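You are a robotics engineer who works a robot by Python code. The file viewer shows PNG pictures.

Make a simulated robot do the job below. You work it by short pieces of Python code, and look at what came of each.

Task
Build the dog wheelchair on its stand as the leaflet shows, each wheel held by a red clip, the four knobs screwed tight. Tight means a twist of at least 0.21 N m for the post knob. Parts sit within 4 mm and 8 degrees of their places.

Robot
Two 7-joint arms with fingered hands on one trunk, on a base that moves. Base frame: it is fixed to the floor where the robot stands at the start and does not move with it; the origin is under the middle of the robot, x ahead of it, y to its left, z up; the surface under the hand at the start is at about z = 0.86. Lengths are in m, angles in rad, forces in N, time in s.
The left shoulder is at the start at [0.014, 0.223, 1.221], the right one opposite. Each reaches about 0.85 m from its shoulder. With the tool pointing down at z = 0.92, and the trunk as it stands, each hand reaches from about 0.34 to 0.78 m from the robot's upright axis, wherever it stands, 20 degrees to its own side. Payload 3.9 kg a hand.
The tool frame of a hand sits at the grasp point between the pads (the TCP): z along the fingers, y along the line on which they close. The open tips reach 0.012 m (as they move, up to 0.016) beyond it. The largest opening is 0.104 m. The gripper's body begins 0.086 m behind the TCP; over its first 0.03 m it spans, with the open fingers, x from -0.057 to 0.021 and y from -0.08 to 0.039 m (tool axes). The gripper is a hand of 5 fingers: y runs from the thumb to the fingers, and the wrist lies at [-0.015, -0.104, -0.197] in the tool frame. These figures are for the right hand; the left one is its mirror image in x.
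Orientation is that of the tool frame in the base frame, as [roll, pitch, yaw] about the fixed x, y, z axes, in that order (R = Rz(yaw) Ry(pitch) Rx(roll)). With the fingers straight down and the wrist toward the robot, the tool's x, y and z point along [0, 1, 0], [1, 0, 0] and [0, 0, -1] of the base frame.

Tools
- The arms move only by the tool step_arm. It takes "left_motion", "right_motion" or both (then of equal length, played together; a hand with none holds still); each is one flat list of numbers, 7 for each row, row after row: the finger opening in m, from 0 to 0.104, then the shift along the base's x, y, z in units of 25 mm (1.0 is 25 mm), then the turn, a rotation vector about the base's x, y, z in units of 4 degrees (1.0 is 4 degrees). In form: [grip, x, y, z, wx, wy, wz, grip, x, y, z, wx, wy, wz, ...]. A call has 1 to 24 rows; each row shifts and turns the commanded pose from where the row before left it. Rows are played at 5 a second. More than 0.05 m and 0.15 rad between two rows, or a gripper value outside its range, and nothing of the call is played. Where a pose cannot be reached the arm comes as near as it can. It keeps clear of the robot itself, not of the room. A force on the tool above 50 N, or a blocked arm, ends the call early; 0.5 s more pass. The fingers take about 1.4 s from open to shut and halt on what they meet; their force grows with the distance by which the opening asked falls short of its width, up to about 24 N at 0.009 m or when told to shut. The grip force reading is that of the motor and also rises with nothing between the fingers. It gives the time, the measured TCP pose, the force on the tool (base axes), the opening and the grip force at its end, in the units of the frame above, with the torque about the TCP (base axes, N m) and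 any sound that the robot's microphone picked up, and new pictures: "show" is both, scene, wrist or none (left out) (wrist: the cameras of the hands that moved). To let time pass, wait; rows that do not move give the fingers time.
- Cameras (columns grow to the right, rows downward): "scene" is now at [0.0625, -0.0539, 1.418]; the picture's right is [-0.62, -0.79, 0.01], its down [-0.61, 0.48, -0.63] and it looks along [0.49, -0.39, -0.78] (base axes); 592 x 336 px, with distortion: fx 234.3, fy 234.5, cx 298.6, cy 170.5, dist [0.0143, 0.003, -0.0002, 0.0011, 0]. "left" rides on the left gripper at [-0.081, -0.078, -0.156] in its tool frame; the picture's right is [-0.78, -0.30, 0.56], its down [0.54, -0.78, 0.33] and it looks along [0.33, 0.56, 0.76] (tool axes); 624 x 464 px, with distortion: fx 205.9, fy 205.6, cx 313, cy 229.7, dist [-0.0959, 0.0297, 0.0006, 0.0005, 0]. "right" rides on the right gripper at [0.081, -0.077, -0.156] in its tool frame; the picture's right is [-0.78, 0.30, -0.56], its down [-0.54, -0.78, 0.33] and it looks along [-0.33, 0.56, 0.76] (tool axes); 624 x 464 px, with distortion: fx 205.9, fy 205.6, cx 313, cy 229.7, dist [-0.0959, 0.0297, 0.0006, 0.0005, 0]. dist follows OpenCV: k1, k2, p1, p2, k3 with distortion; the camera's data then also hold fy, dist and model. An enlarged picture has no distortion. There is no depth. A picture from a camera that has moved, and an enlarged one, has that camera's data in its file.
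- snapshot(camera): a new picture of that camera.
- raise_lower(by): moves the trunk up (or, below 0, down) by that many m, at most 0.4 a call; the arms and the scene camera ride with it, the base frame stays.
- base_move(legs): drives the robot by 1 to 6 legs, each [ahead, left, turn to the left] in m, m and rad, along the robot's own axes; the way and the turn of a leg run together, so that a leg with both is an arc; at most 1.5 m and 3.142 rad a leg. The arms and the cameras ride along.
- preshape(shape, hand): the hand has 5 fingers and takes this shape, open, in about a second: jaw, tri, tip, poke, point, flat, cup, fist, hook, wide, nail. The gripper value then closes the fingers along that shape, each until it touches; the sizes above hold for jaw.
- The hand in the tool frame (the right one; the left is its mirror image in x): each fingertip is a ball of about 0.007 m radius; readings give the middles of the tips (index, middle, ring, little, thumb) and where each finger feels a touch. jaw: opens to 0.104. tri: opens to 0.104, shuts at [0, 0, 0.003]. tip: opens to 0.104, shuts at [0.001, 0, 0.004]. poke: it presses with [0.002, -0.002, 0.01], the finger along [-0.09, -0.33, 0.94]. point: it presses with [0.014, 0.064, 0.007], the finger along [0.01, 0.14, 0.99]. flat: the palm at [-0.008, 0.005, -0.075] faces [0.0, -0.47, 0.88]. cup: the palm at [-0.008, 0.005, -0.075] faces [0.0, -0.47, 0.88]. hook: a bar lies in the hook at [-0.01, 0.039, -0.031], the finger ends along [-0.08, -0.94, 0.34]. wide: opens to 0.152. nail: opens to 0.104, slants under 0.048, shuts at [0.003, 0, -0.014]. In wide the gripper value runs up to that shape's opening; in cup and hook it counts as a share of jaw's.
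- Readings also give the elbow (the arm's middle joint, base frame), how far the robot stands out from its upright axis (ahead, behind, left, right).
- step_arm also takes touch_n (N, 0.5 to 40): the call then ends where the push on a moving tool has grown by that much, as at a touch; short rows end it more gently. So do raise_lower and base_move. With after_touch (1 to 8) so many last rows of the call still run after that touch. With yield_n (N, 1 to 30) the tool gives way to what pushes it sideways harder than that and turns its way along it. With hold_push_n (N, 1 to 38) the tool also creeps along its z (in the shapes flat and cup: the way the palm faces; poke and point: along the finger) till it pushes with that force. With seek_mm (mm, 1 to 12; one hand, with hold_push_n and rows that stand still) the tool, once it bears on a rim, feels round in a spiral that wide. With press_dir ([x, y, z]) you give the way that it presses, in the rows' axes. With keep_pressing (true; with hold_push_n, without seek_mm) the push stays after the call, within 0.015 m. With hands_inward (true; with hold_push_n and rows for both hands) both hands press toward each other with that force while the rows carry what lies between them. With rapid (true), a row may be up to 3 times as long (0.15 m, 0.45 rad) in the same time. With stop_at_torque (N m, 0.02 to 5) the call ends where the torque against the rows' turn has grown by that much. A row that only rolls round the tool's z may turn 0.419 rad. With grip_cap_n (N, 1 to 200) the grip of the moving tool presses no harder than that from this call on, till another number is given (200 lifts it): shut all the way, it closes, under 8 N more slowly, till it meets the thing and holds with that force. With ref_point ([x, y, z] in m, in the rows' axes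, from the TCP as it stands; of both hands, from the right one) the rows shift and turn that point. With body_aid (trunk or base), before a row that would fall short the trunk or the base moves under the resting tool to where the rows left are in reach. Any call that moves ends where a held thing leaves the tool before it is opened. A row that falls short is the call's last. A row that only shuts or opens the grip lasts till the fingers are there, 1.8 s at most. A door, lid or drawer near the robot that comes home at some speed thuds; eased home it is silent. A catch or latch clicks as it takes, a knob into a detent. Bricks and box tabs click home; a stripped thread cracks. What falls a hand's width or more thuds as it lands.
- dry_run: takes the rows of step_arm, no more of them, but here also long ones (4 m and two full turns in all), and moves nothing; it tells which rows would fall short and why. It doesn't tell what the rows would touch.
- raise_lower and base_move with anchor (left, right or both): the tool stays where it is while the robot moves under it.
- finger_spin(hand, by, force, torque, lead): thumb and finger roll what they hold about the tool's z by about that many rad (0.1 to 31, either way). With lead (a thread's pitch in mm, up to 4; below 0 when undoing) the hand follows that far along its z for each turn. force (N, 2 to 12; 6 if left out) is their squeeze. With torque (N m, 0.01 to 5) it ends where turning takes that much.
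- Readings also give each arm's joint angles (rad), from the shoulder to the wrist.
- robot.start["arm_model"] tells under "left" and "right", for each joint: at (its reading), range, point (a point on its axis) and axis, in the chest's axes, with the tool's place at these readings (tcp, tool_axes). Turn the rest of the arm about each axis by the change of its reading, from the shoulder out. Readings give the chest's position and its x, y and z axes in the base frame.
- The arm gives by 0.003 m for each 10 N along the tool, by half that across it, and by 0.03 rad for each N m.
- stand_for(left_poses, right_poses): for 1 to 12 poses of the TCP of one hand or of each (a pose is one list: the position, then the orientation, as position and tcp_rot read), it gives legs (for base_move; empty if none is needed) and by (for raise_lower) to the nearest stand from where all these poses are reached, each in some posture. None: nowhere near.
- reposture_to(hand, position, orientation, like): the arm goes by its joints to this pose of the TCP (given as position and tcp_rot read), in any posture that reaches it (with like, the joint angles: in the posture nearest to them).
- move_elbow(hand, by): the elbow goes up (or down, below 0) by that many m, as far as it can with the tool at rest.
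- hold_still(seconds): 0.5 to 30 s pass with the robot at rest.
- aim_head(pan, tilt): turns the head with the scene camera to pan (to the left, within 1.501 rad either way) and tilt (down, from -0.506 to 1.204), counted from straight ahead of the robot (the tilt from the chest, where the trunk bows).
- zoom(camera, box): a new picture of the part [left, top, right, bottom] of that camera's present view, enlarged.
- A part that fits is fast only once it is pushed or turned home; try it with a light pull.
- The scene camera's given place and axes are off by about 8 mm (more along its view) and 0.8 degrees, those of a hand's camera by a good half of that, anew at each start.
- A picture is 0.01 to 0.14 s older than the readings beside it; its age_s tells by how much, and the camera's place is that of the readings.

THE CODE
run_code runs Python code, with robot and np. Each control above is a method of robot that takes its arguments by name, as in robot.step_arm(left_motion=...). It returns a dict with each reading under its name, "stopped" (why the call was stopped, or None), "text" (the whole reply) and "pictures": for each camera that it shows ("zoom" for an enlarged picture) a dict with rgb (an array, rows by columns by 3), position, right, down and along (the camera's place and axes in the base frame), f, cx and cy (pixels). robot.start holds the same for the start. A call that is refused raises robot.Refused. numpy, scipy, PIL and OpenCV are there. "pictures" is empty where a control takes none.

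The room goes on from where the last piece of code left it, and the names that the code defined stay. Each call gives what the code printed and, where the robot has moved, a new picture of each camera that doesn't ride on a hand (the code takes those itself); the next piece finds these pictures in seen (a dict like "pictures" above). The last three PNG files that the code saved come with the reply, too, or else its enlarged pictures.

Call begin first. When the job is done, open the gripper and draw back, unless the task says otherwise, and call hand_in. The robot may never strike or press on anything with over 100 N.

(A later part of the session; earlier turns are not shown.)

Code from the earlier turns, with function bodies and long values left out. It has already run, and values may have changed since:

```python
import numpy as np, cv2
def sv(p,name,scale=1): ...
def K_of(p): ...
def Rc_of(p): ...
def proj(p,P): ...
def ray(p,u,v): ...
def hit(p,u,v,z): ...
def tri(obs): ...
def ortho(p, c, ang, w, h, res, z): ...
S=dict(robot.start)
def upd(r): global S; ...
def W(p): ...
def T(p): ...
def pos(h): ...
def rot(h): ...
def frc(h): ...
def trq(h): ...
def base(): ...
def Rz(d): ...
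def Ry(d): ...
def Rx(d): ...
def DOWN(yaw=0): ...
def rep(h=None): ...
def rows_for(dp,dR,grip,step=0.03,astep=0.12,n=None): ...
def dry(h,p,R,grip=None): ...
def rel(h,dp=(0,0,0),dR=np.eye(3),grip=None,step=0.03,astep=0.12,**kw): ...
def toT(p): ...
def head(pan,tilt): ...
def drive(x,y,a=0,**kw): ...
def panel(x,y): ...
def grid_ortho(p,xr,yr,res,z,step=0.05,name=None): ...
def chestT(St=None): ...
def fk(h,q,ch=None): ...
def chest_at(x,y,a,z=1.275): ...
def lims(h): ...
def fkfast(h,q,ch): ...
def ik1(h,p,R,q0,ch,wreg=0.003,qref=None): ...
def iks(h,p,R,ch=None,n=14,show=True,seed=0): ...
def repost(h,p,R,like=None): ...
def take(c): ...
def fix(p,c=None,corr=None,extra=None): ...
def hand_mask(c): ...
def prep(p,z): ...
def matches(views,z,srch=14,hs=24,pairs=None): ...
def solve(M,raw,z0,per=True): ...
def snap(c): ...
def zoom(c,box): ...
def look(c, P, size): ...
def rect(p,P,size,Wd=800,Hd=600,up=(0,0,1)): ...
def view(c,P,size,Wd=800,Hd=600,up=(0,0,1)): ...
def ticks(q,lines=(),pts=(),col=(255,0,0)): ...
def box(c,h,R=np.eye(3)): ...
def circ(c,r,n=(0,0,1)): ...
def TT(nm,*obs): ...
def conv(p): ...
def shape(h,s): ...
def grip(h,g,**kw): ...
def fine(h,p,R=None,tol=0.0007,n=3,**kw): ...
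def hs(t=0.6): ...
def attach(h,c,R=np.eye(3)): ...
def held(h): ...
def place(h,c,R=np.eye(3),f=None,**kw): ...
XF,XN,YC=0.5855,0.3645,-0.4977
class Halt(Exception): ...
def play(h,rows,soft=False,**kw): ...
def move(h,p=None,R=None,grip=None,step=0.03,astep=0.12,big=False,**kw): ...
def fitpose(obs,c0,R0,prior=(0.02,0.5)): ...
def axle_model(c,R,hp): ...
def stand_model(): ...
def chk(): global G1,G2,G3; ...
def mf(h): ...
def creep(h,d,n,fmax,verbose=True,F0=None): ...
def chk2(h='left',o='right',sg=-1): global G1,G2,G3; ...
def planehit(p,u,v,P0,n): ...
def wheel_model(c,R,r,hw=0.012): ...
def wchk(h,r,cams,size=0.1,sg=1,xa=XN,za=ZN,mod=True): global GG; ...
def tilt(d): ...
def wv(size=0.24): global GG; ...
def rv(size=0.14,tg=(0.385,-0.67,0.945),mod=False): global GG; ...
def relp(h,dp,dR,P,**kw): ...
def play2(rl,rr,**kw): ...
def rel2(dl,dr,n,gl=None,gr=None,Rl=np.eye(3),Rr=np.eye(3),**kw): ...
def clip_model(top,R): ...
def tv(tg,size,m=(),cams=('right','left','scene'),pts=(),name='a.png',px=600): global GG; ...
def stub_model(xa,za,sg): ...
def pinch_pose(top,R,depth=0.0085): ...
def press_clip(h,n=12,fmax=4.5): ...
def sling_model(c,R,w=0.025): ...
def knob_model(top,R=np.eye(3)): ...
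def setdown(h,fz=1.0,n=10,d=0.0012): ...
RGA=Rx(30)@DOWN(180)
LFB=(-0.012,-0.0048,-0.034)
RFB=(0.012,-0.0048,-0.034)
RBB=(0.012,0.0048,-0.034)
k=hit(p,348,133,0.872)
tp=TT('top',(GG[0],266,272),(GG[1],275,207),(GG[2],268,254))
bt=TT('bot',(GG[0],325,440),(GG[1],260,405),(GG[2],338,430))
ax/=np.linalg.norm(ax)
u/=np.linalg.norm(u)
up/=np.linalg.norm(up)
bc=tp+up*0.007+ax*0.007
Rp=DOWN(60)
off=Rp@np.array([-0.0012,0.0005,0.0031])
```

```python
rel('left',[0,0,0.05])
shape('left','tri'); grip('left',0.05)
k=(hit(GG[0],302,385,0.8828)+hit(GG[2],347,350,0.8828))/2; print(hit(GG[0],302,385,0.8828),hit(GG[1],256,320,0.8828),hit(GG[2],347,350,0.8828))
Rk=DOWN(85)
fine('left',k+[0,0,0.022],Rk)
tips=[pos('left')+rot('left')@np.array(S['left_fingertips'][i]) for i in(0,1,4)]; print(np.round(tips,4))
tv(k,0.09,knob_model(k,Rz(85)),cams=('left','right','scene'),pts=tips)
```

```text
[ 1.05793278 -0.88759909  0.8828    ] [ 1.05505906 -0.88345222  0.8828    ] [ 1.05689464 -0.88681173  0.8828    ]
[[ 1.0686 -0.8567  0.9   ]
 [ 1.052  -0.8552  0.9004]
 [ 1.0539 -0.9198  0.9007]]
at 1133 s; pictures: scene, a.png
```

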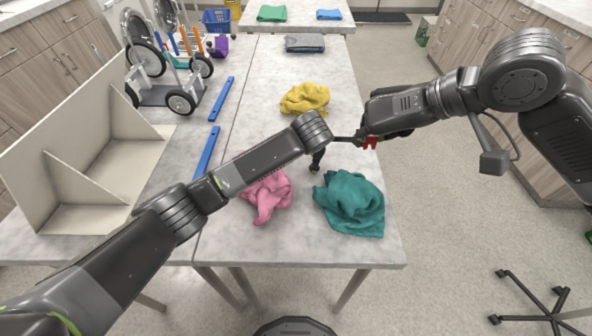

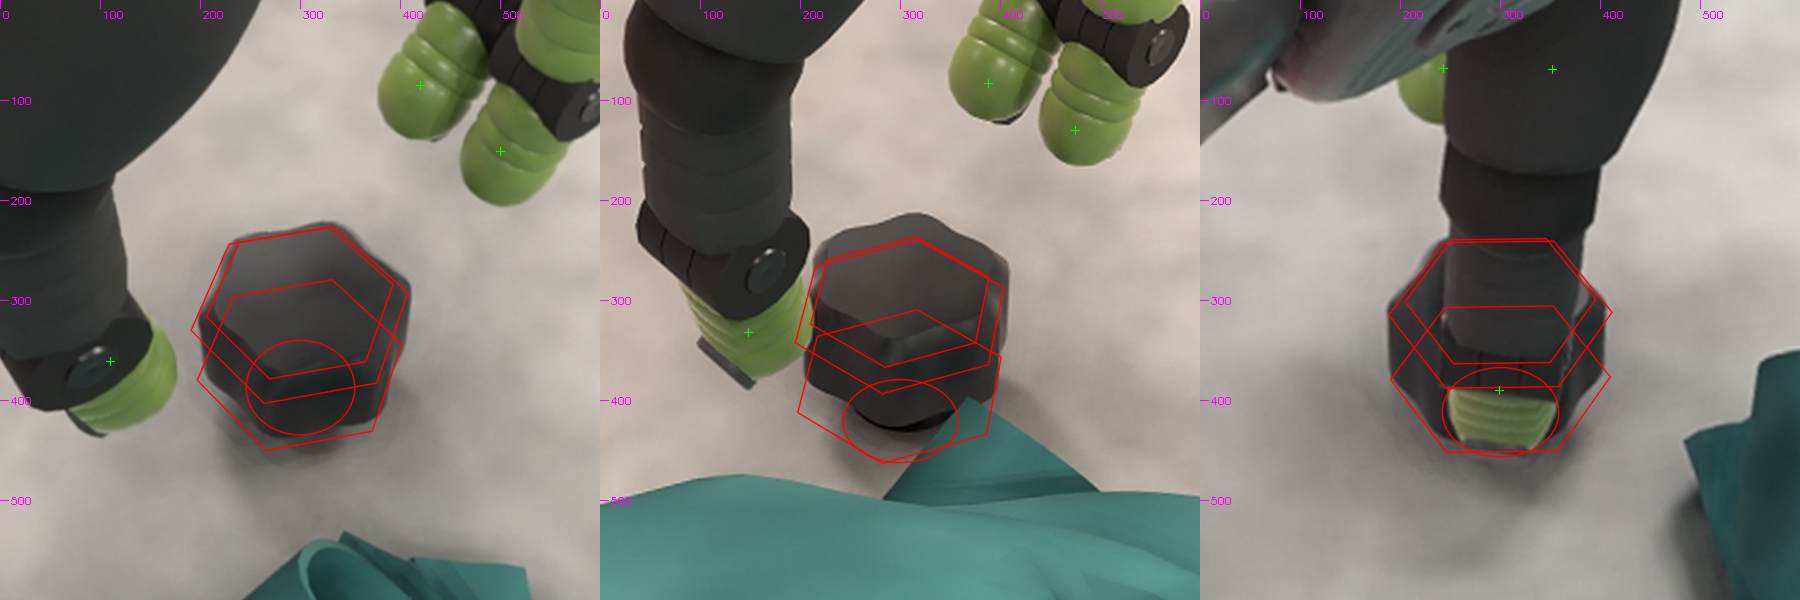

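```python
k=TT('top',(GG[0],303,297),(GG[1],303,275)); k[2]=0.885
fine('left',k+[0,0,-0.005],Rk,step=0.012); rep('left')
grip('left',0.015,grip_cap_n=6); hs(0.6); rep('left')
attach('left',k,Rz(85))
rel('left',[0,0,0.04],step=0.01); hs(0.6); rep('left')
c,R=held('left'); tv(c,0.09,knob_model(c,R),cams=('left','right','scene'))
```

```text
top [ 1.0616 -0.8918  0.8935] [3.8 3.7]
left p [ 1.0604 -0.8923  0.8782] y [ 0.088  0.996 -0.001] z [-0.006 -0.    -1.   ] F [0.4 0.4 0.1] M [-0.    0.01  0.01] gap 0.047 gf 0.1 el [ 0.78 -1.15  1.02]
{'right_touch': [[0.0005, 0.0133, 0.0023], None, None, None, [-0.0004, -0.0114, 0.002]], "left joints allow a turn about the tool's z of": [1.92, -0.524]}
left p [ 1.0606 -0.8921  0.8783] y [ 0.088  0.996 -0.001] z [-0.006 -0.    -1.   ] F [-0.1 -1.1  0.2] M [-0.03 -0.01  0.  ] gap 0.0244 gf 4.1 el [ 0.78 -1.15  1.02]
{'left_mean force': [-0.39, 0.17, 0.11], 'left_touch': [[-0.0054, 0.0127, 0.004], [0.008, 0.0152, 0.0047], None, None, [0.0015, -0.0148, 0.0031]], 'right_mean force': [-0.35, 0.16, -0.36], 'right_touch': [[-0.0004, 0.0129, 0.0028], None, None, None, [-0.0001, -0.0111, 0.0016]]}
left p [ 1.0608 -0.8909  0.9173] y [ 0.088  0.996 -0.001] z [-0.006 -0.    -1.   ] F [-0.5  0.1  0.2] M [-0.02 -0.01 -0.01] gap 0.0234 gf 4.0 el [ 0.79 -1.14  1.04]
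{'left_mean force': [0.32, 0.21, -0.45], 'left_touch': [[-0.0051, 0.013, 0.0035], [0.007, 0.0141, 0.0036], None, None, [0.0011, -0.0153, 0.0034]], 'right_mean force': [0.09, 0.04, -0.21], 'right_touch': [[-0.0007, 0.0132, 0.0033], None, None, None, [0.0004, -0.0107, 0.0017]]}
at 1139 s; pictures: scene, a.png
```

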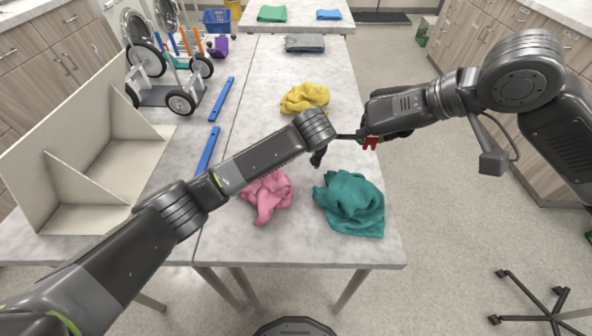

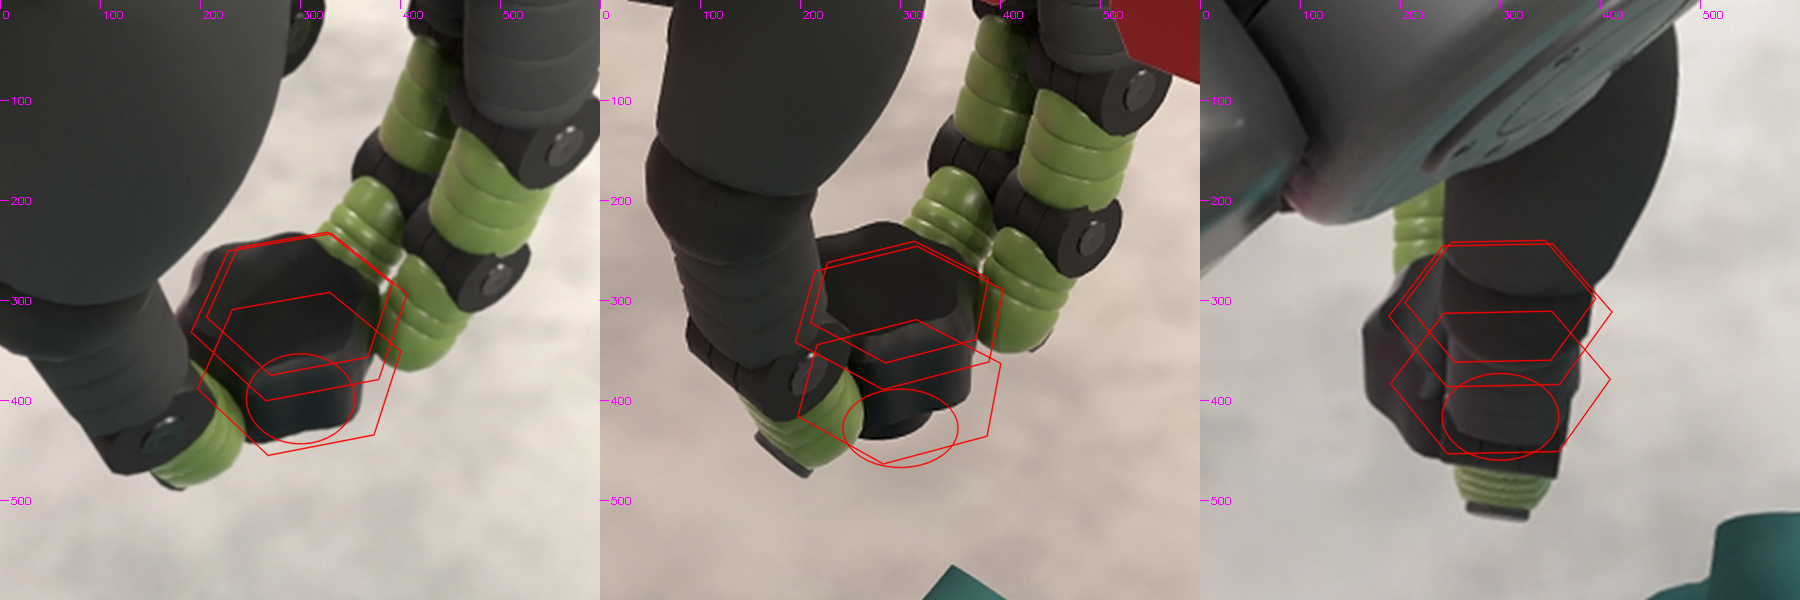

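```python
rel('left',[0,0,-0.035],step=0.012)
setdown('left',fz=0.8)
grip('left',0.045); hs(0.5)
c=pos('left').copy(); c[2]=0.8828
tv(c,0.09,cams=('left','right','scene'),pts=[c]); rep('left')
```

```text
[ 1.0612 -0.893   0.8819] [ 0.4 -0.3 -0.1] [-0.01  0.02 -0.02] 
[ 1.0607 -0.8932  0.8801] [-0.1  0.3 -0.3] [ 0.01 -0.01 -0.02] 
[ 1.0604 -0.893   0.881 ] [-0.  -0.2 -0.2] [0.03 0.01 0.04] 
[ 1.0602 -0.8926  0.8804] [-0.2  0.3 -0.1] [ 0.01 -0.01  0.01] 
[ 1.0611 -0.8929  0.878 ] [-0.2  0.2  0.5] [ 0.02  0.01 -0.03] 
[ 1.0602 -0.8934  0.8778] [ 0.1 -0.8  3.4] [ 0.    0.   -0.02] 
held at [ 1.0613 -0.893   0.8845]
left p [ 1.0602 -0.8916  0.8757] y [ 0.088  0.996 -0.001] z [-0.006 -0.    -1.   ] F [ 0.9  0.8 -0.2] M [ 0.   -0.01  0.02] gap 0.0442 gf 0.1 el [ 0.78 -1.15  1.02]
{'left_mean force': [0.1, 0.18, 0.06], 'right_mean force': [-0.15, 0.05, -0.34], 'right_touch': [[-0.0006, 0.0138, 0.0024], None, None, None, [-0.0002, -0.0107, 0.002]]}
at 1148 s; pictures: scene, a.png
```

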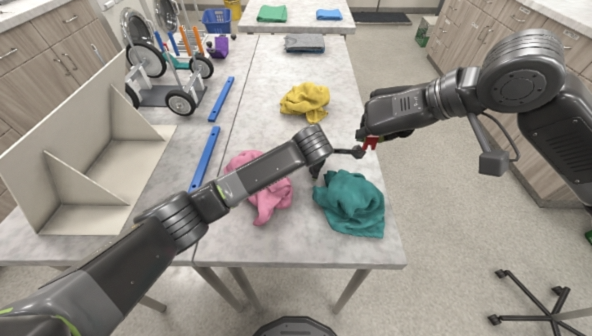

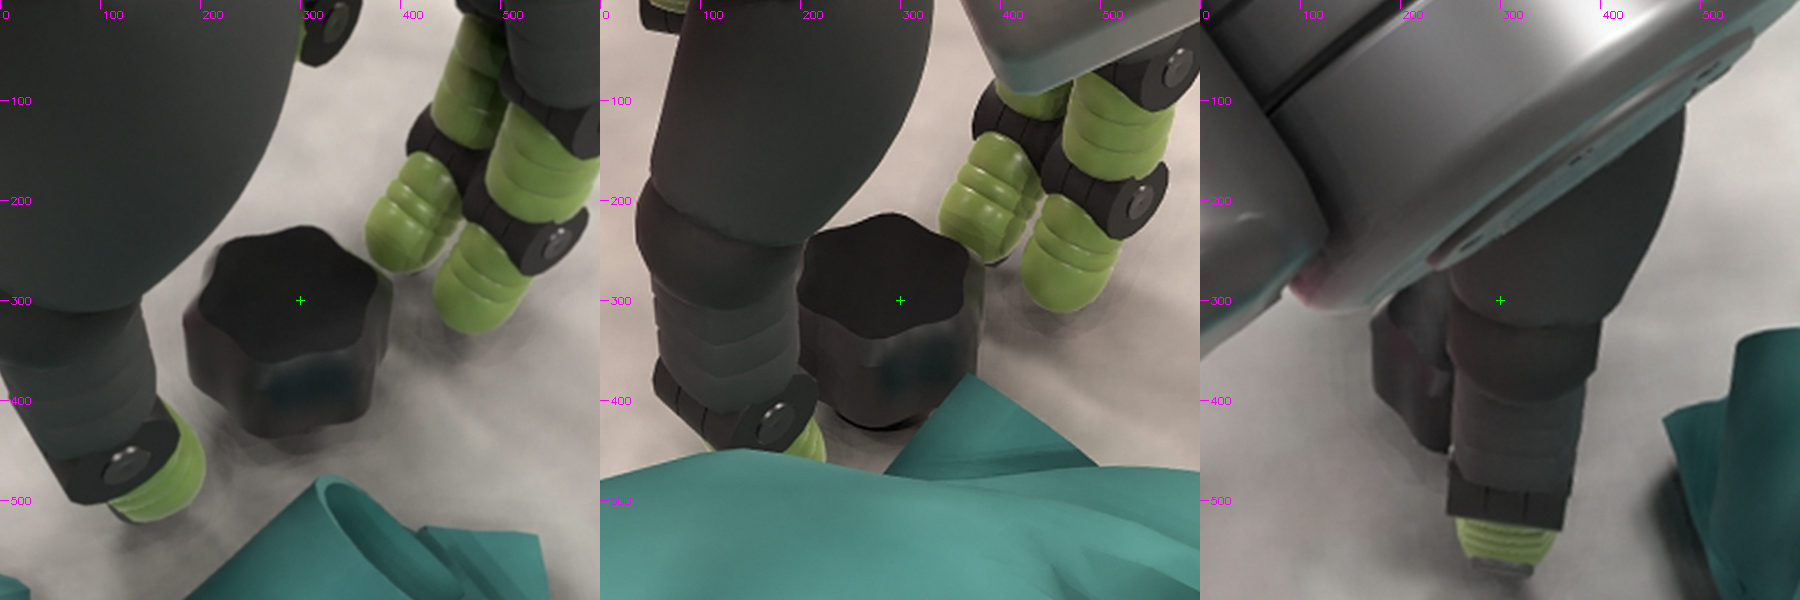

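```python
k=hit(GG[0],288,294,0.8828); print(k)
fine('left',[k[0]-0.0005,k[1],0.8785],Rk)
grip('left',0.015,grip_cap_n=9); hs(0.6); rep('left')
attach('left',k,Rz(85))
rel('left',[0,0,0.04],step=0.01); hs(0.6); rep('left')
c,R=held('left'); tv(c,0.09,knob_model(c,R),cams=('left','right','scene'))
```

```text
[ 1.05804846 -0.89195558  0.8828    ]
left p [ 1.0576 -0.8923  0.8792] y [ 0.09   0.996 -0.001] z [-0.    -0.001 -1.   ] F [ 0.5  0.8 -0.1] M [ 0.02 -0.   -0.02] gap 0.0263 gf 9.2 el [ 0.78 -1.15  1.02]
{'left_mean force': [-0.12, -0.08, 0.18], 'left_touch': [[-0.0047, 0.0157, 0.0026], [0.007, 0.0164, 0.0043], None, None, [0.0001, -0.0145, 0.003]], 'right_mean force': [0.3, 0.02, 0.08], 'right_touch': [[0.0003, 0.0125, 0.0028], None, None, None, [-0.0003, -0.0112, 0.0014]]}
left p [ 1.0579 -0.8943  0.9183] y [ 0.09   0.996 -0.001] z [-0.    -0.001 -1.   ] F [-0.3  0.3 -0.2] M [ 0.02 -0.    0.04] gap 0.0263 gf 9.1 el [ 0.78 -1.14  1.03]
{'left_mean force': [0.0, 0.06, 0.12], 'left_touch': [[-0.005, 0.0161, 0.002], [0.0071, 0.0157, 0.0046], None, None, [0.0001, -0.0152, 0.0025]], 'right_mean force': [0.15, 0.41, 0.25], 'right_touch': [[0.0001, 0.013, 0.003], None, None, None, [0.0003, -0.011, 0.0025]]}
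at 1154 s; pictures: scene, a.png
```

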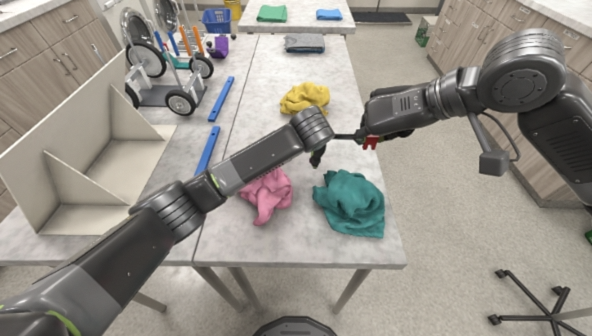

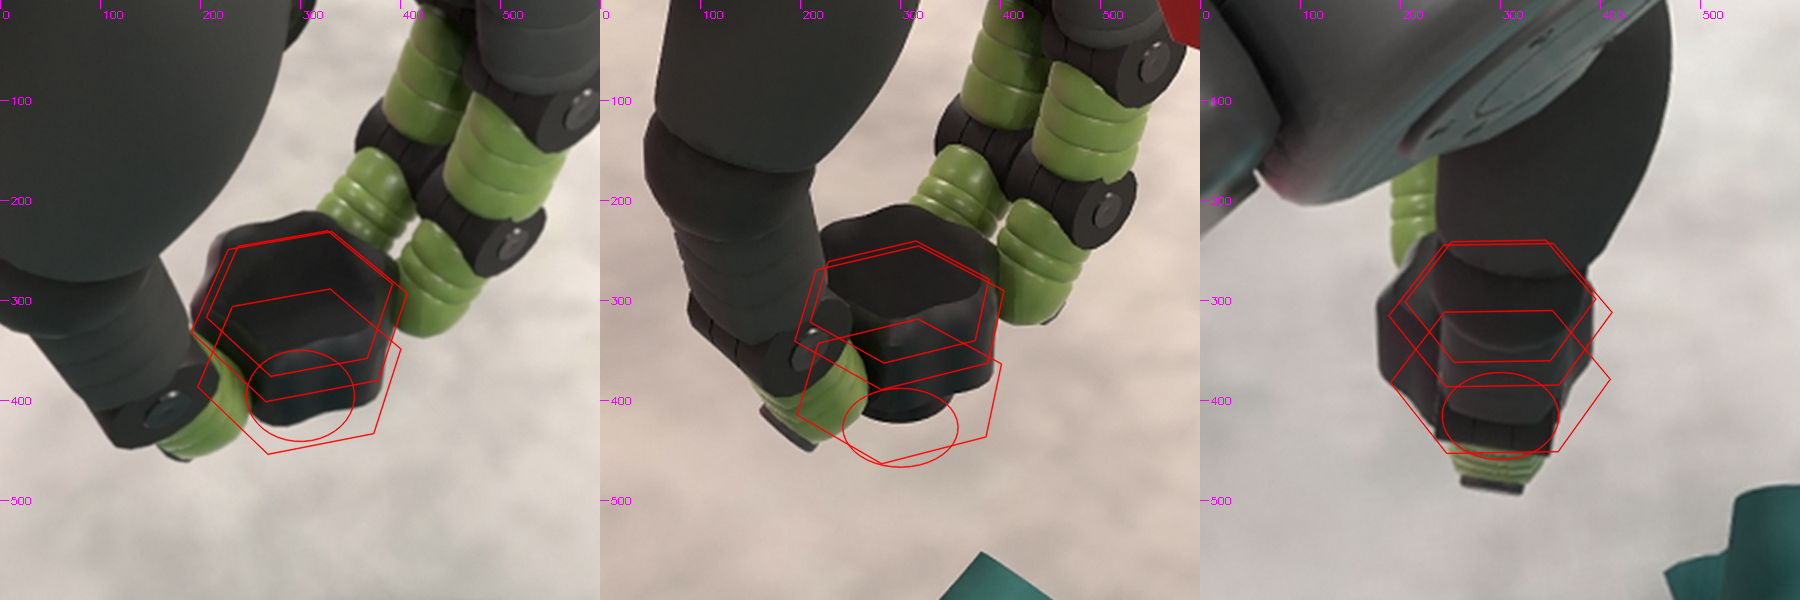

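```python
move('left',[0.95,-0.95,1.05],DOWN(60))
move('left',[0.78,-1.04,1.17],DOWN(20),astep=0.08)
move('right',[1.19,-0.92,1.08],RGA)
print(S['right_joint angles'],S['left_joint angles'])
drive(1.0,-1.58,90)
drive(0.51,-1.58,90)
drive(0.51,-1.39,90)
rep()
drive(0.51,-1.385,108,anchor='right')
rep(); print(S['right_joint angles'])
p=head(-0.35,0.75); sv(p,'a.png',2)
```

```text
[1.08, 0.843, -0.698, 1.834, 1.489, -1.306, -0.951] [1.216, 0.911, -0.49, 1.887, 1.799, -1.754, -0.262]
base [ 1.001 -1.58   1.565] None
base [ 0.505 -1.581  1.571] None
base [ 0.514 -1.389  1.569] None
left p [ 0.2843 -0.9956  1.1682] y [0.941 0.337 0.005] z [ 0.005  0.001 -1.   ] F [-0.3  0.8  0.4] M [-0.02 -0.01 -0.01] gap 0.0268 gf 8.7 el [ 0.03 -1.17  1.15]
right p [ 0.6947 -0.8772  1.0791] y [-1.    -0.001 -0.003] z [ 0.002  0.499 -0.866] F [-0.   0.1 -0.7] M [ 0.02  0.01 -0.01] gap 0.02 gf 24.1 el [ 0.97 -1.17  1.11]
{'left_touch': [[-0.0053, 0.0166, 0.0039], [0.0067, 0.0155, 0.0048], None, None, [0.0011, -0.015, 0.0037]], 'right_touch': [[0.0005, 0.0122, 0.0032], None, None, None, [0.0002, -0.0113, 0.0013]]}
base [ 0.511 -1.385  1.879] None
left p [ 0.1727 -1.0819  1.169 ] y [0.793 0.609 0.008] z [ 0.006  0.005 -1.   ] F [ 0.4  0.1 -0.8] M [ 0.04 -0.01  0.02] gap 0.025 gf 6.1 el [-0.01 -1.32  1.15]
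right p [ 0.6989 -0.8795  1.0798] y [-1.     0.006  0.003] z [ 0.001  0.503 -0.864] F [-0.  -0.2 -0.4] M [ 0.01 -0.03  0.03] gap 0.02 gf 24.2 el [ 1.02 -1.17  1.2 ]
{'left_touch': [[-0.0047, 0.0158, 0.0034], [0.0054, 0.0157, 0.0033], None, None, [0.0012, -0.0149, 0.0034]], 'right_touch': [[0.0002, 0.0128, 0.0037], None, None, None, [0.0004, -0.0107, 0.0026]]}
[0.684, 1.517, -0.466, 2.1, 1.724, -0.96, -0.888]
at 1174 s; pictures: scene, a.png
```

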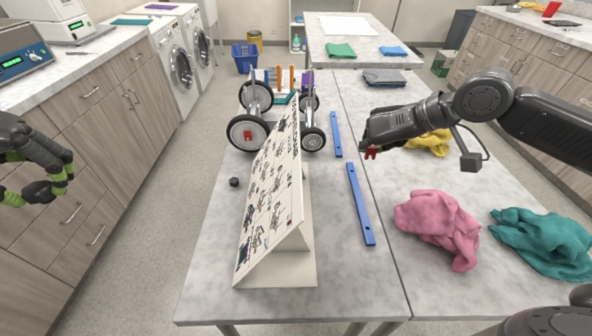

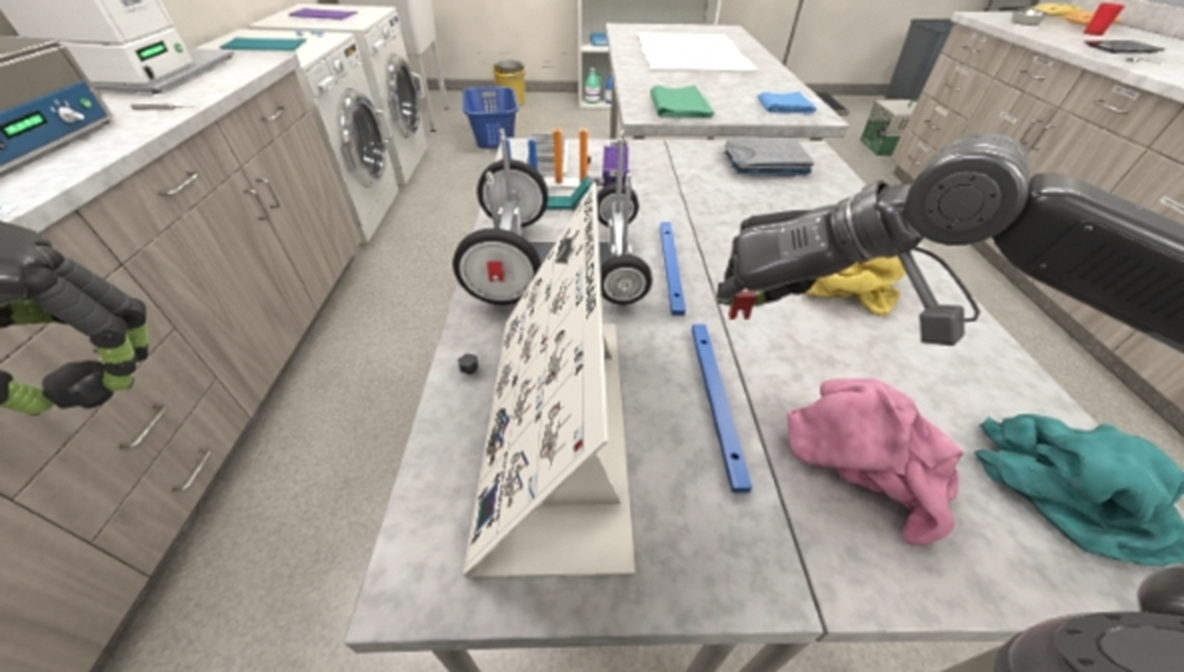

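```python
move('left',[0.32,-1.09,1.10],DOWN(50),astep=0.08,step=0.02)
move('left',[0.32,-1.09,0.92],DOWN(55),step=0.025)
c,R=held('left'); tv(c,0.09,knob_model(c,R),cams=('left','scene')); rep('left'); print(S['left_joint angles'])
```

```text
left p [ 0.3211 -1.0907  0.9195] y [0.57  0.822 0.003] z [ 0.001  0.002 -1.   ] F [-0.4  0.6  0.1] M [0.   0.   0.01] gap 0.0257 gf 6.2 el [ 0.03 -1.36  1.03]
{'left_touch': [[-0.0046, 0.0149, 0.0039], [0.0067, 0.0158, 0.0044], None, None, [0.001, -0.0138, 0.003]], 'right_touch': [[0.0001, 0.0126, 0.0029], None, None, None, [-0.0003, -0.0114, 0.0021]], "left joints allow a turn about the tool's z of": [3.665, -1.047]}
[0.702, 0.812, -0.93, 2.323, 0.89, -1.271, 0.318]
at 1179 s; pictures: scene, a.png
```

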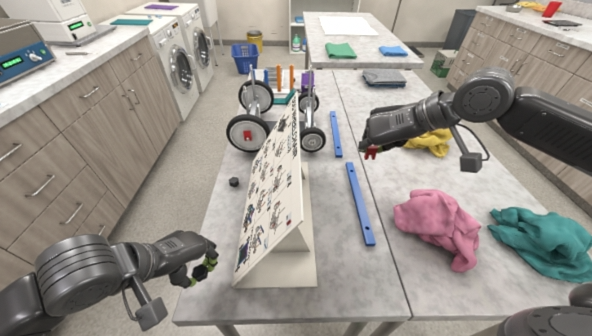

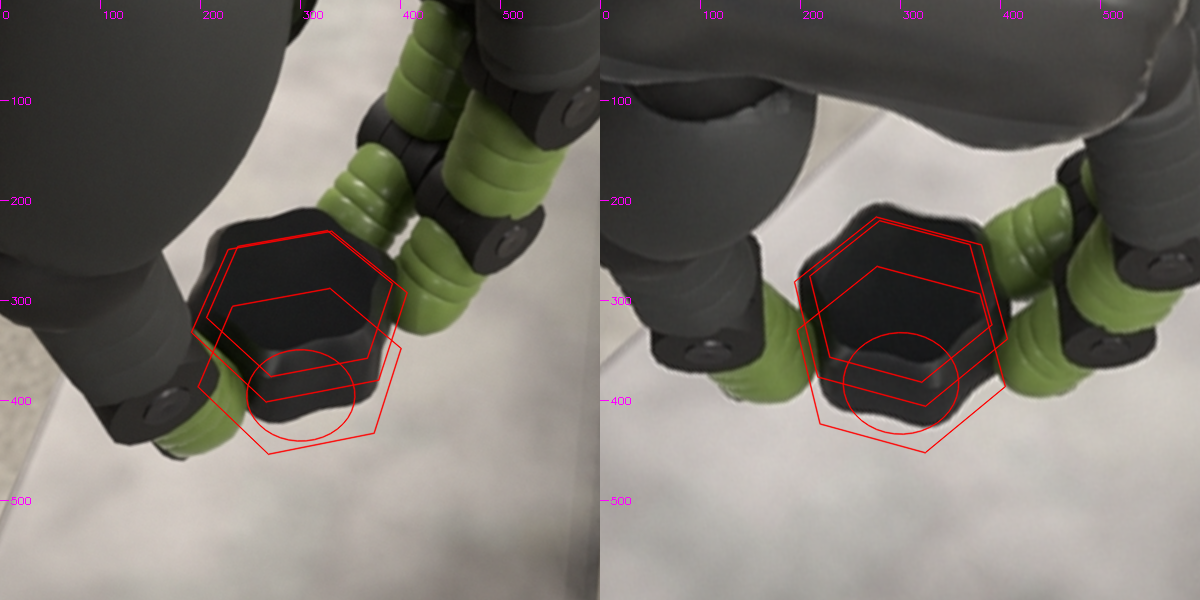

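```python
fine('left',[0.325,-1.11,0.882],DOWN(55),step=0.012)
setdown('left',fz=0.8)
grip('left',0.045); KN4=held('left')[0].copy(); KN4[2]=0.8828
rel('left',[0,0,0.04],step=0.015)
move('left',[0.24,-1.03,1.15],DOWN(40))
grip('left',0.05,grip_cap_n=200)
YR_=YC-0.1545
place('right',[0.66,-0.75,1.0],np.eye(3),step=0.025)
print(S['right_joint angles'])
place('right',[0.60,-0.675,0.985],np.eye(3),step=0.02)
rep('right'); print(S['right_joint angles'])
c,R=held('right')
tv([0.593,-0.66,0.945],0.13,clip_model(c,R)+stub_model(XF,0.9175,-1),cams=('right','scene'),px=800)
sv(snap('right'),'b.png',1.5)
```

```text
[ 0.3257 -1.1088  0.8819] [0.3 0.2 0. ] [-0.03 -0.02  0.01] 
[ 0.3264 -1.1079  0.8812] [ 0.1 -0.1 -0.4] [ 0.02 -0.    0.01] 
[ 0.3265 -1.1087  0.8789] [0.4 0.1 0.1] [-0.01 -0.01  0.03] 
[ 0.327  -1.1091  0.8778] [0.1 0.5 0.7] [0.02 0.01 0.02] 
[ 0.327  -1.1092  0.8775] [-0.2 -0.1  2.7] [ 0.01 -0.03 -0.04] 
held at [ 0.3276 -1.1091  0.8811]
[0.824, 1.023, -0.604, 1.625, 1.447, -1.068, -1.121]
right p [ 0.598  -0.6767  0.98  ] y [-1.    -0.007 -0.001] z [-0.003  0.524 -0.851] F [-0.9  0.6 -0.6] M [ 0.01 -0.04  0.03] gap 0.0202 gf 23.7 el [ 0.85 -1.03  1.09]
{'right_touch': [[0.0, 0.0134, 0.003], None, None, None, [0.0004, -0.0107, 0.0017]], "right joints allow a turn about the tool's z of": [4.363, -2.094]}
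[1.021, 0.728, -0.691, 1.251, 1.335, -1.087, -1.237]
at 1197 s; pictures: scene, a.png, b.png
```

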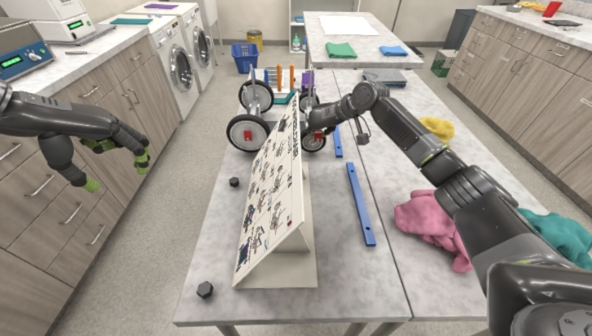

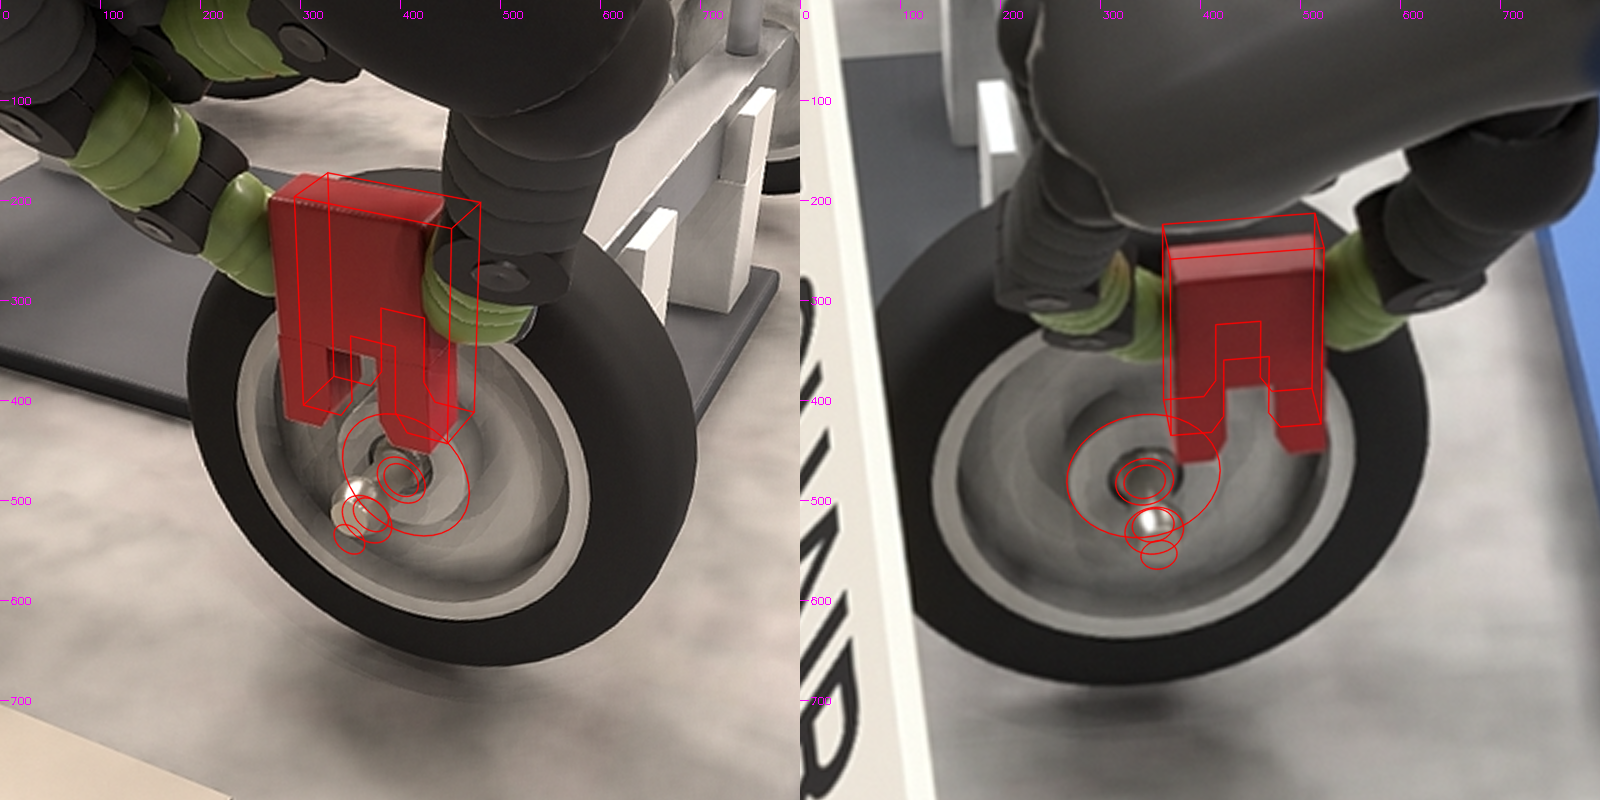

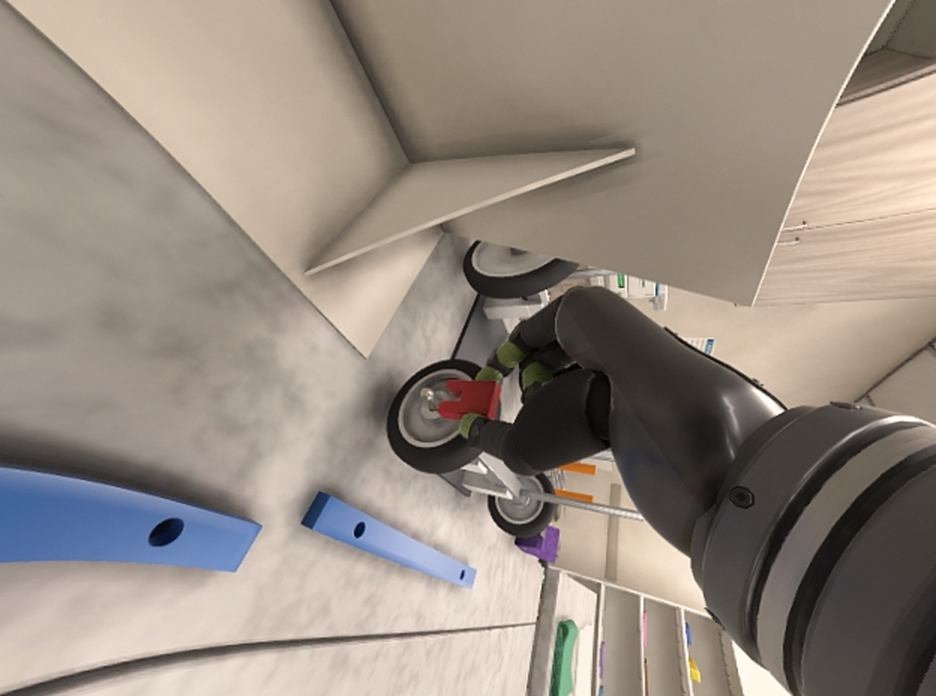

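```python
obs=[(GG[0],LFB,(285,417)),(GG[0],RFB,(430,453)),(GG[0],RBB,(457,422)),(GG[0],(-0.012,-0.0048,0.001),(269,195)),(GG[0],(-0.012,0.0048,0.001),(303,171)),
(GG[1],LFB,(377,463)),(GG[1],RFB,(526,452)),(GG[1],(-0.012,0.0048,0.001),(367,244)),(GG[1],(0.012,0.0048,0.001),(519,233))]
print(c); c2,R2=fitpose(obs,c,R,prior=(0.02,0.05))
hub=TT('hub',(GG[0],400,462),(GG[1],345,477)); ball=TT('ball',(GG[0],358,510),(GG[1],355,525))
attach('right',c2,R2)
place('right',[hub[0],hub[1]-0.012,0.965],np.eye(3),f=fine,step=0.012)
c,R=held('right'); print(c); rep('right')
tv([0.586,-0.653,0.938],0.09,clip_model(c,R),cams=('right','scene'),px=800,pts=[hub,ball])
```

```text
[ 0.59787909 -0.67394733  0.98646231]
fit c [ 0.5978 -0.6809  0.9874] euler [ 0.83 -0.26 -0.08] res mm [0.8 1.1 0.7 1.  0.7 1.2 1.4 0.8 0.9]
hub [ 0.5855 -0.6457  0.9206] [6.5 7. ]
ball [ 0.5854 -0.661   0.921 ] [0.9 0.9]
[ 0.58640771 -0.65927628  0.96465875]
right p [ 0.5866 -0.6552  0.9572] y [-1.    -0.007 -0.003] z [-0.001  0.513 -0.858] F [0.6 0.2 0.4] M [ 0.02 -0.05 -0.01] gap 0.0202 gf 24.0 el [ 0.82 -1.01  1.08]
{'right_touch': [[0.0004, 0.0128, 0.0037], None, None, None, [-0.0007, -0.0111, 0.0019]], "right joints allow a turn about the tool's z of": [3.665, -0.873]}
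at 1200 s; pictures: scene, a.png
```

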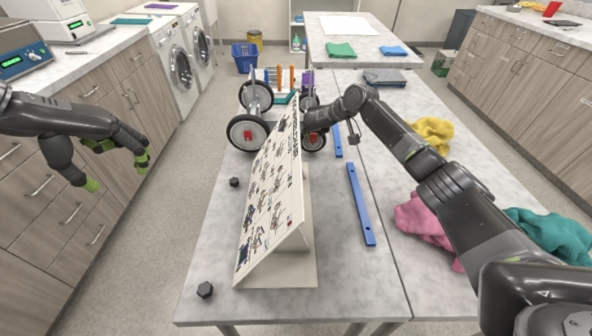

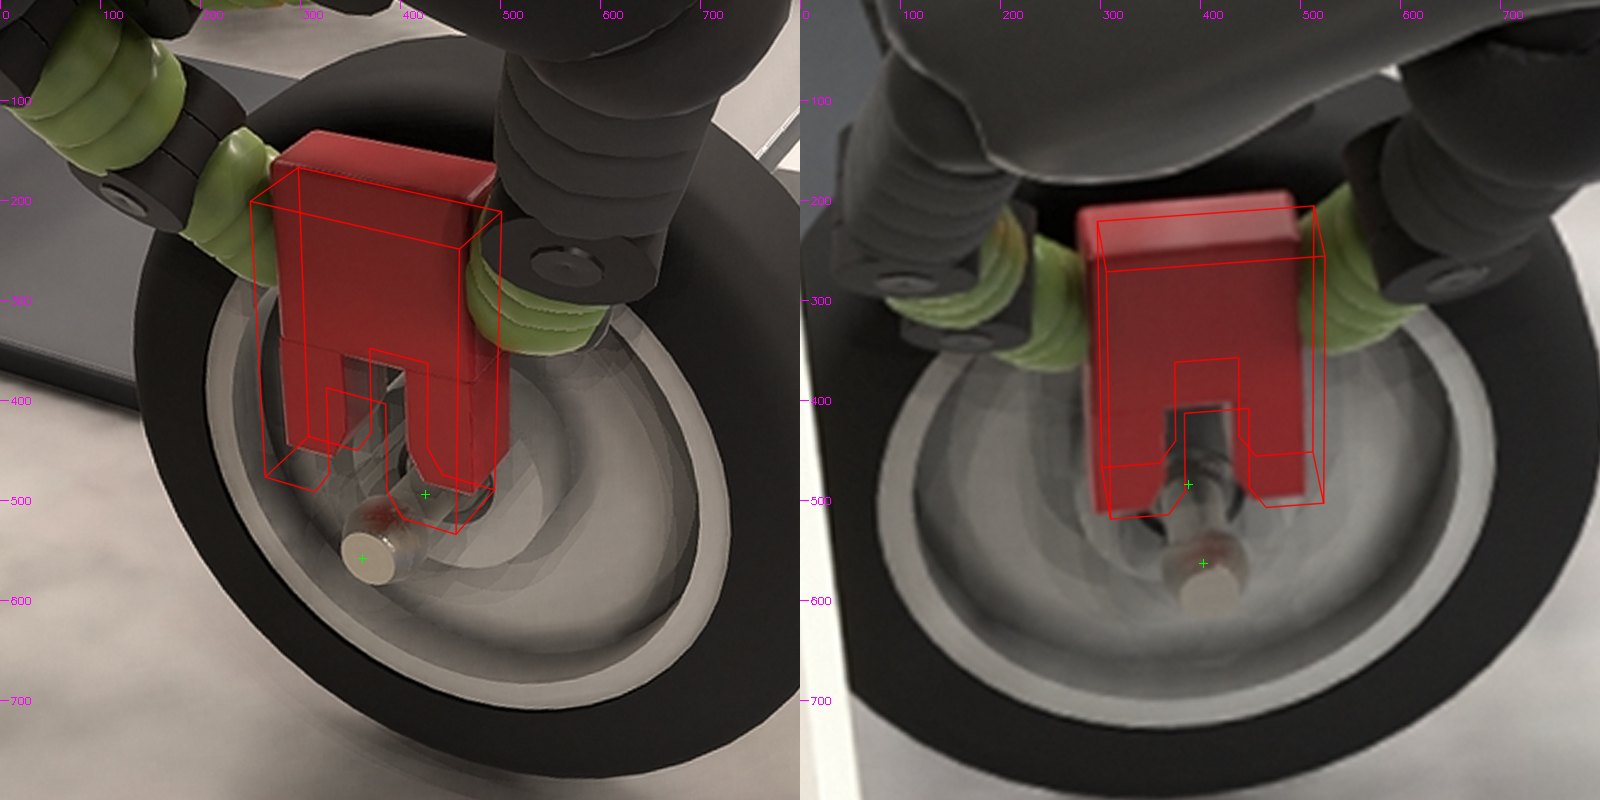

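```python
hs(0.6); rep('right')
obs=[(GG[0],LFB,(287,443)),(GG[0],RFB,(473,493)),(GG[0],RBB,(509,450)),(GG[0],(-0.012,-0.0048,0.001),(270,160)),(GG[0],(-0.012,0.0048,0.001),(313,127)),
(GG[1],LFB,(297,513)),(GG[1],RFB,(505,496)),(GG[1],(-0.012,0.0048,0.001),(278,205)),(GG[1],(0.012,0.0048,0.001),(490,189))]
print(held('right')[0]); c2,R2=fitpose(obs,c,R,prior=(0.02,0.05))
e=TT('end face',(GG[0],368,558),(GG[1],410,592)); hub=TT('hub',(GG[0],445,478),(GG[1],392,493))
print(GG[0]['position'],GG[1]['position'])
```

```text
right p [ 0.5866 -0.6549  0.957 ] y [-1.    -0.007 -0.003] z [-0.001  0.513 -0.858] F [0.1 0.5 0. ] M [-0.    0.03  0.  ] gap 0.0202 gf 23.9 el [ 0.82 -1.01  1.08]
{'left_mean force': [0.09, -0.23, 0.08], 'right_mean force': [0.16, 0.17, -0.24], 'right_touch': [[0.0008, 0.0131, 0.003], None, None, None, [0.0001, -0.0109, 0.0021]]}
[ 0.58639246 -0.65896042  0.96445875]
fit c [ 0.585  -0.6544  0.9645] euler [ 0.96 -0.66 -0.08] res mm [1.4 1.6 1.6 1.7 1.6 2.3 2.3 1.6 1.7]
end face [ 0.5859 -0.6615  0.9194] [15.4 15.5]
hub [ 0.5862 -0.6428  0.9194] [15.  15.8]
[ 0.66750571 -0.80620284  1.04337437] [ 0.51132647 -1.29619154  1.41809608]
at 1200 s; pictures: scene
```

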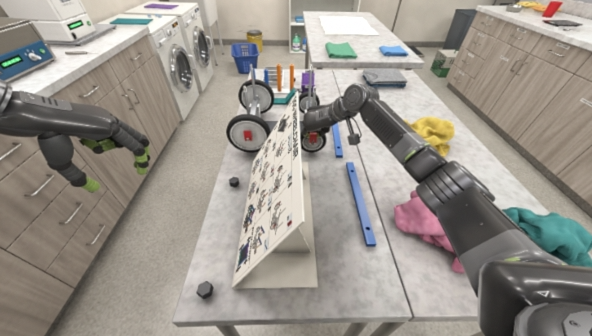

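```python
attach('right',c2,R2)
hs(0.6); F0=mf('right').copy()
rel('right',[0.0008,0,-0.001])
for i in range(10):
    stop=creep('right',[0,0.0012,0],1,1.0,F0=F0); print('   ',held('right')[0].round(4))
    if stop: break
c,R=held('right')
tv([0.586,-0.650,0.938],0.09,clip_model(c,R),cams=('right','scene'),px=800)
```

```text
[ 0.5879 -0.6526  0.9563] [ 0.4  0.1 -0.2] [-0.01 -0.01  0.  ] 
    [ 0.5862 -0.6521  0.9638]
[ 0.586  -0.6532  0.957 ] [ 0.1 -0.4 -0.1] [0.05 0.02 0.  ] 
    [ 0.5843 -0.6527  0.9645]
[ 0.5869 -0.6514  0.9563] [ 0.3 -0.9 -0.1] [-0.03 -0.   -0.03] 
    [ 0.5852 -0.6508  0.9638]
[ 0.5856 -0.6497  0.9569] [ 0.2 -2.4  0.4] [ 0.01 -0.04 -0.01] 
    [ 0.5839 -0.6492  0.9644]
at 1205 s; pictures: scene, a.png
```

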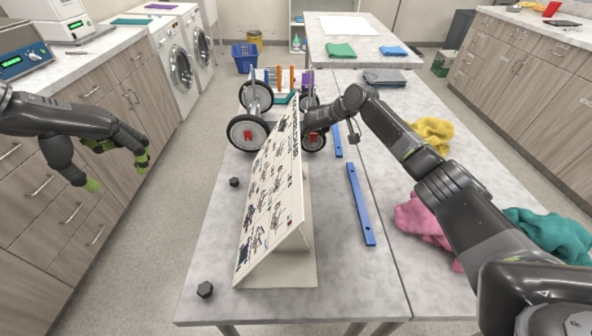

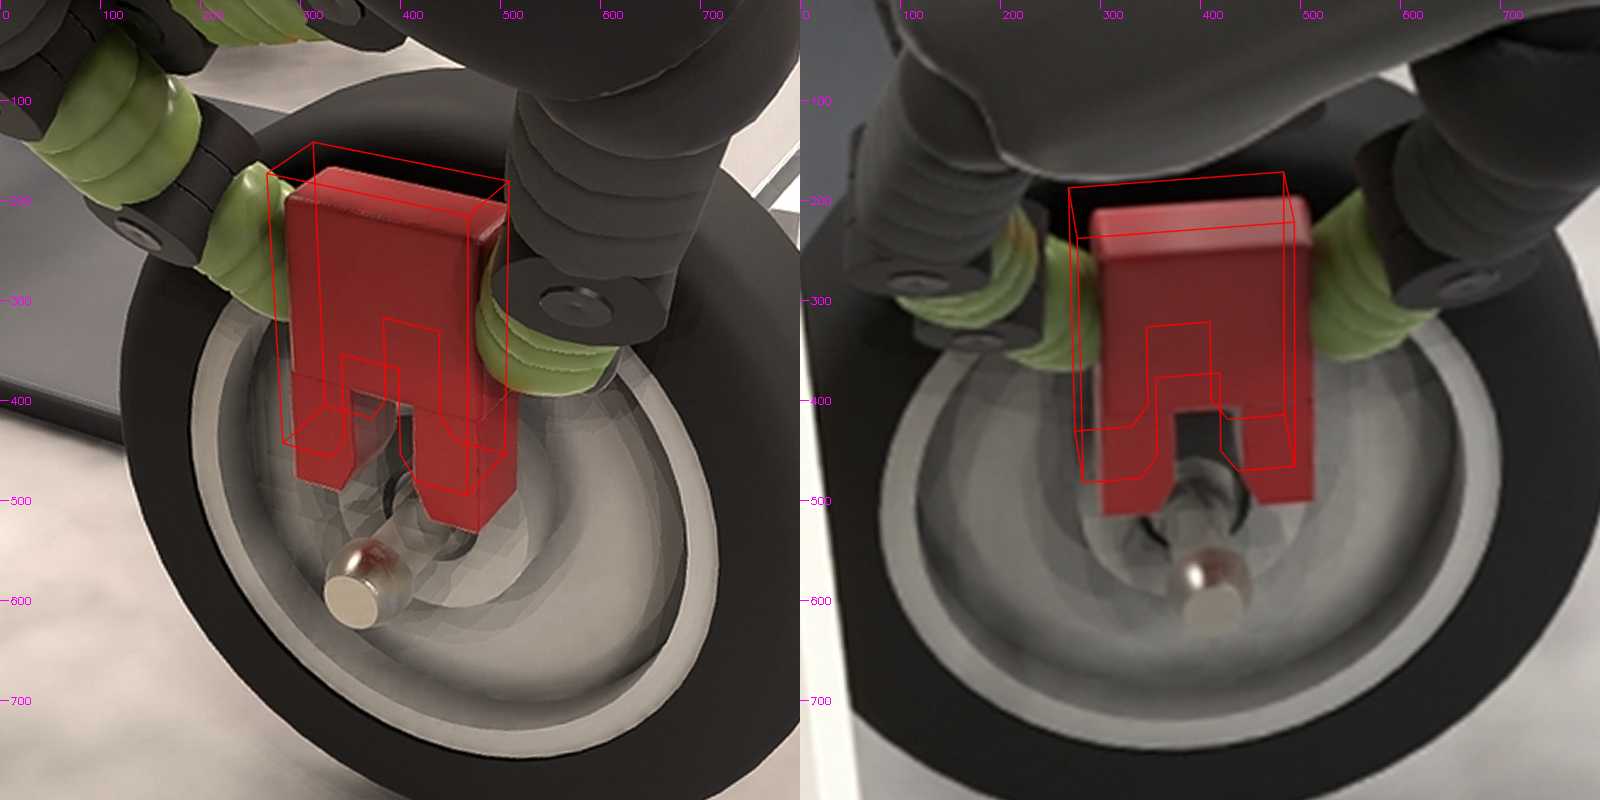

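```python
creep('right',[0,-0.0028,0],1,5,F0=F0)
for i in range(8):
    stop=creep('right',[0,0,-0.002],1,1.3,F0=F0)
    if stop: break
c,R=held('right'); print(c)
tv([0.586,-0.650,0.932],0.09,cams=('right','scene'),px=800)
```

```text
[ 0.5862 -0.6524  0.9558] [0.2 0.1 0. ] [ 0.01 -0.03 -0.04] 
[ 0.5867 -0.6522  0.9551] [-0.3  0.2 -0.3] [ 0.   -0.01  0.05] 
[ 0.5862 -0.6529  0.9519] [-0.3 -0.3 -0.1] [-0.02 -0.03  0.04] 
[ 0.5869 -0.6521  0.9479] [-0.3 -0.1 -0.2] [0.04 0.01 0.01] 
[ 0.5885 -0.6512  0.9482] [-0.4  0.2  0.2] [-0.01 -0.04 -0.01] 
[ 0.5874 -0.6516  0.9465] [-0.1  0.6  0.2] [ 0.05 -0.    0.06] 
[ 0.5863 -0.6527  0.944 ] [-0.5  0.8  0.4] [ 0.03  0.01 -0.02] 
[ 0.5862 -0.6521  0.9419] [-0.2  0.7  0.4] [ 0.05 -0.04 -0.03] 
[ 0.5867 -0.6511  0.9408] [-0.4  0.3  0.2] [-0.01  0.03  0.01] 
[ 0.58501866 -0.65059061  0.94827821]
at 1213 s; pictures: scene, a.png
```

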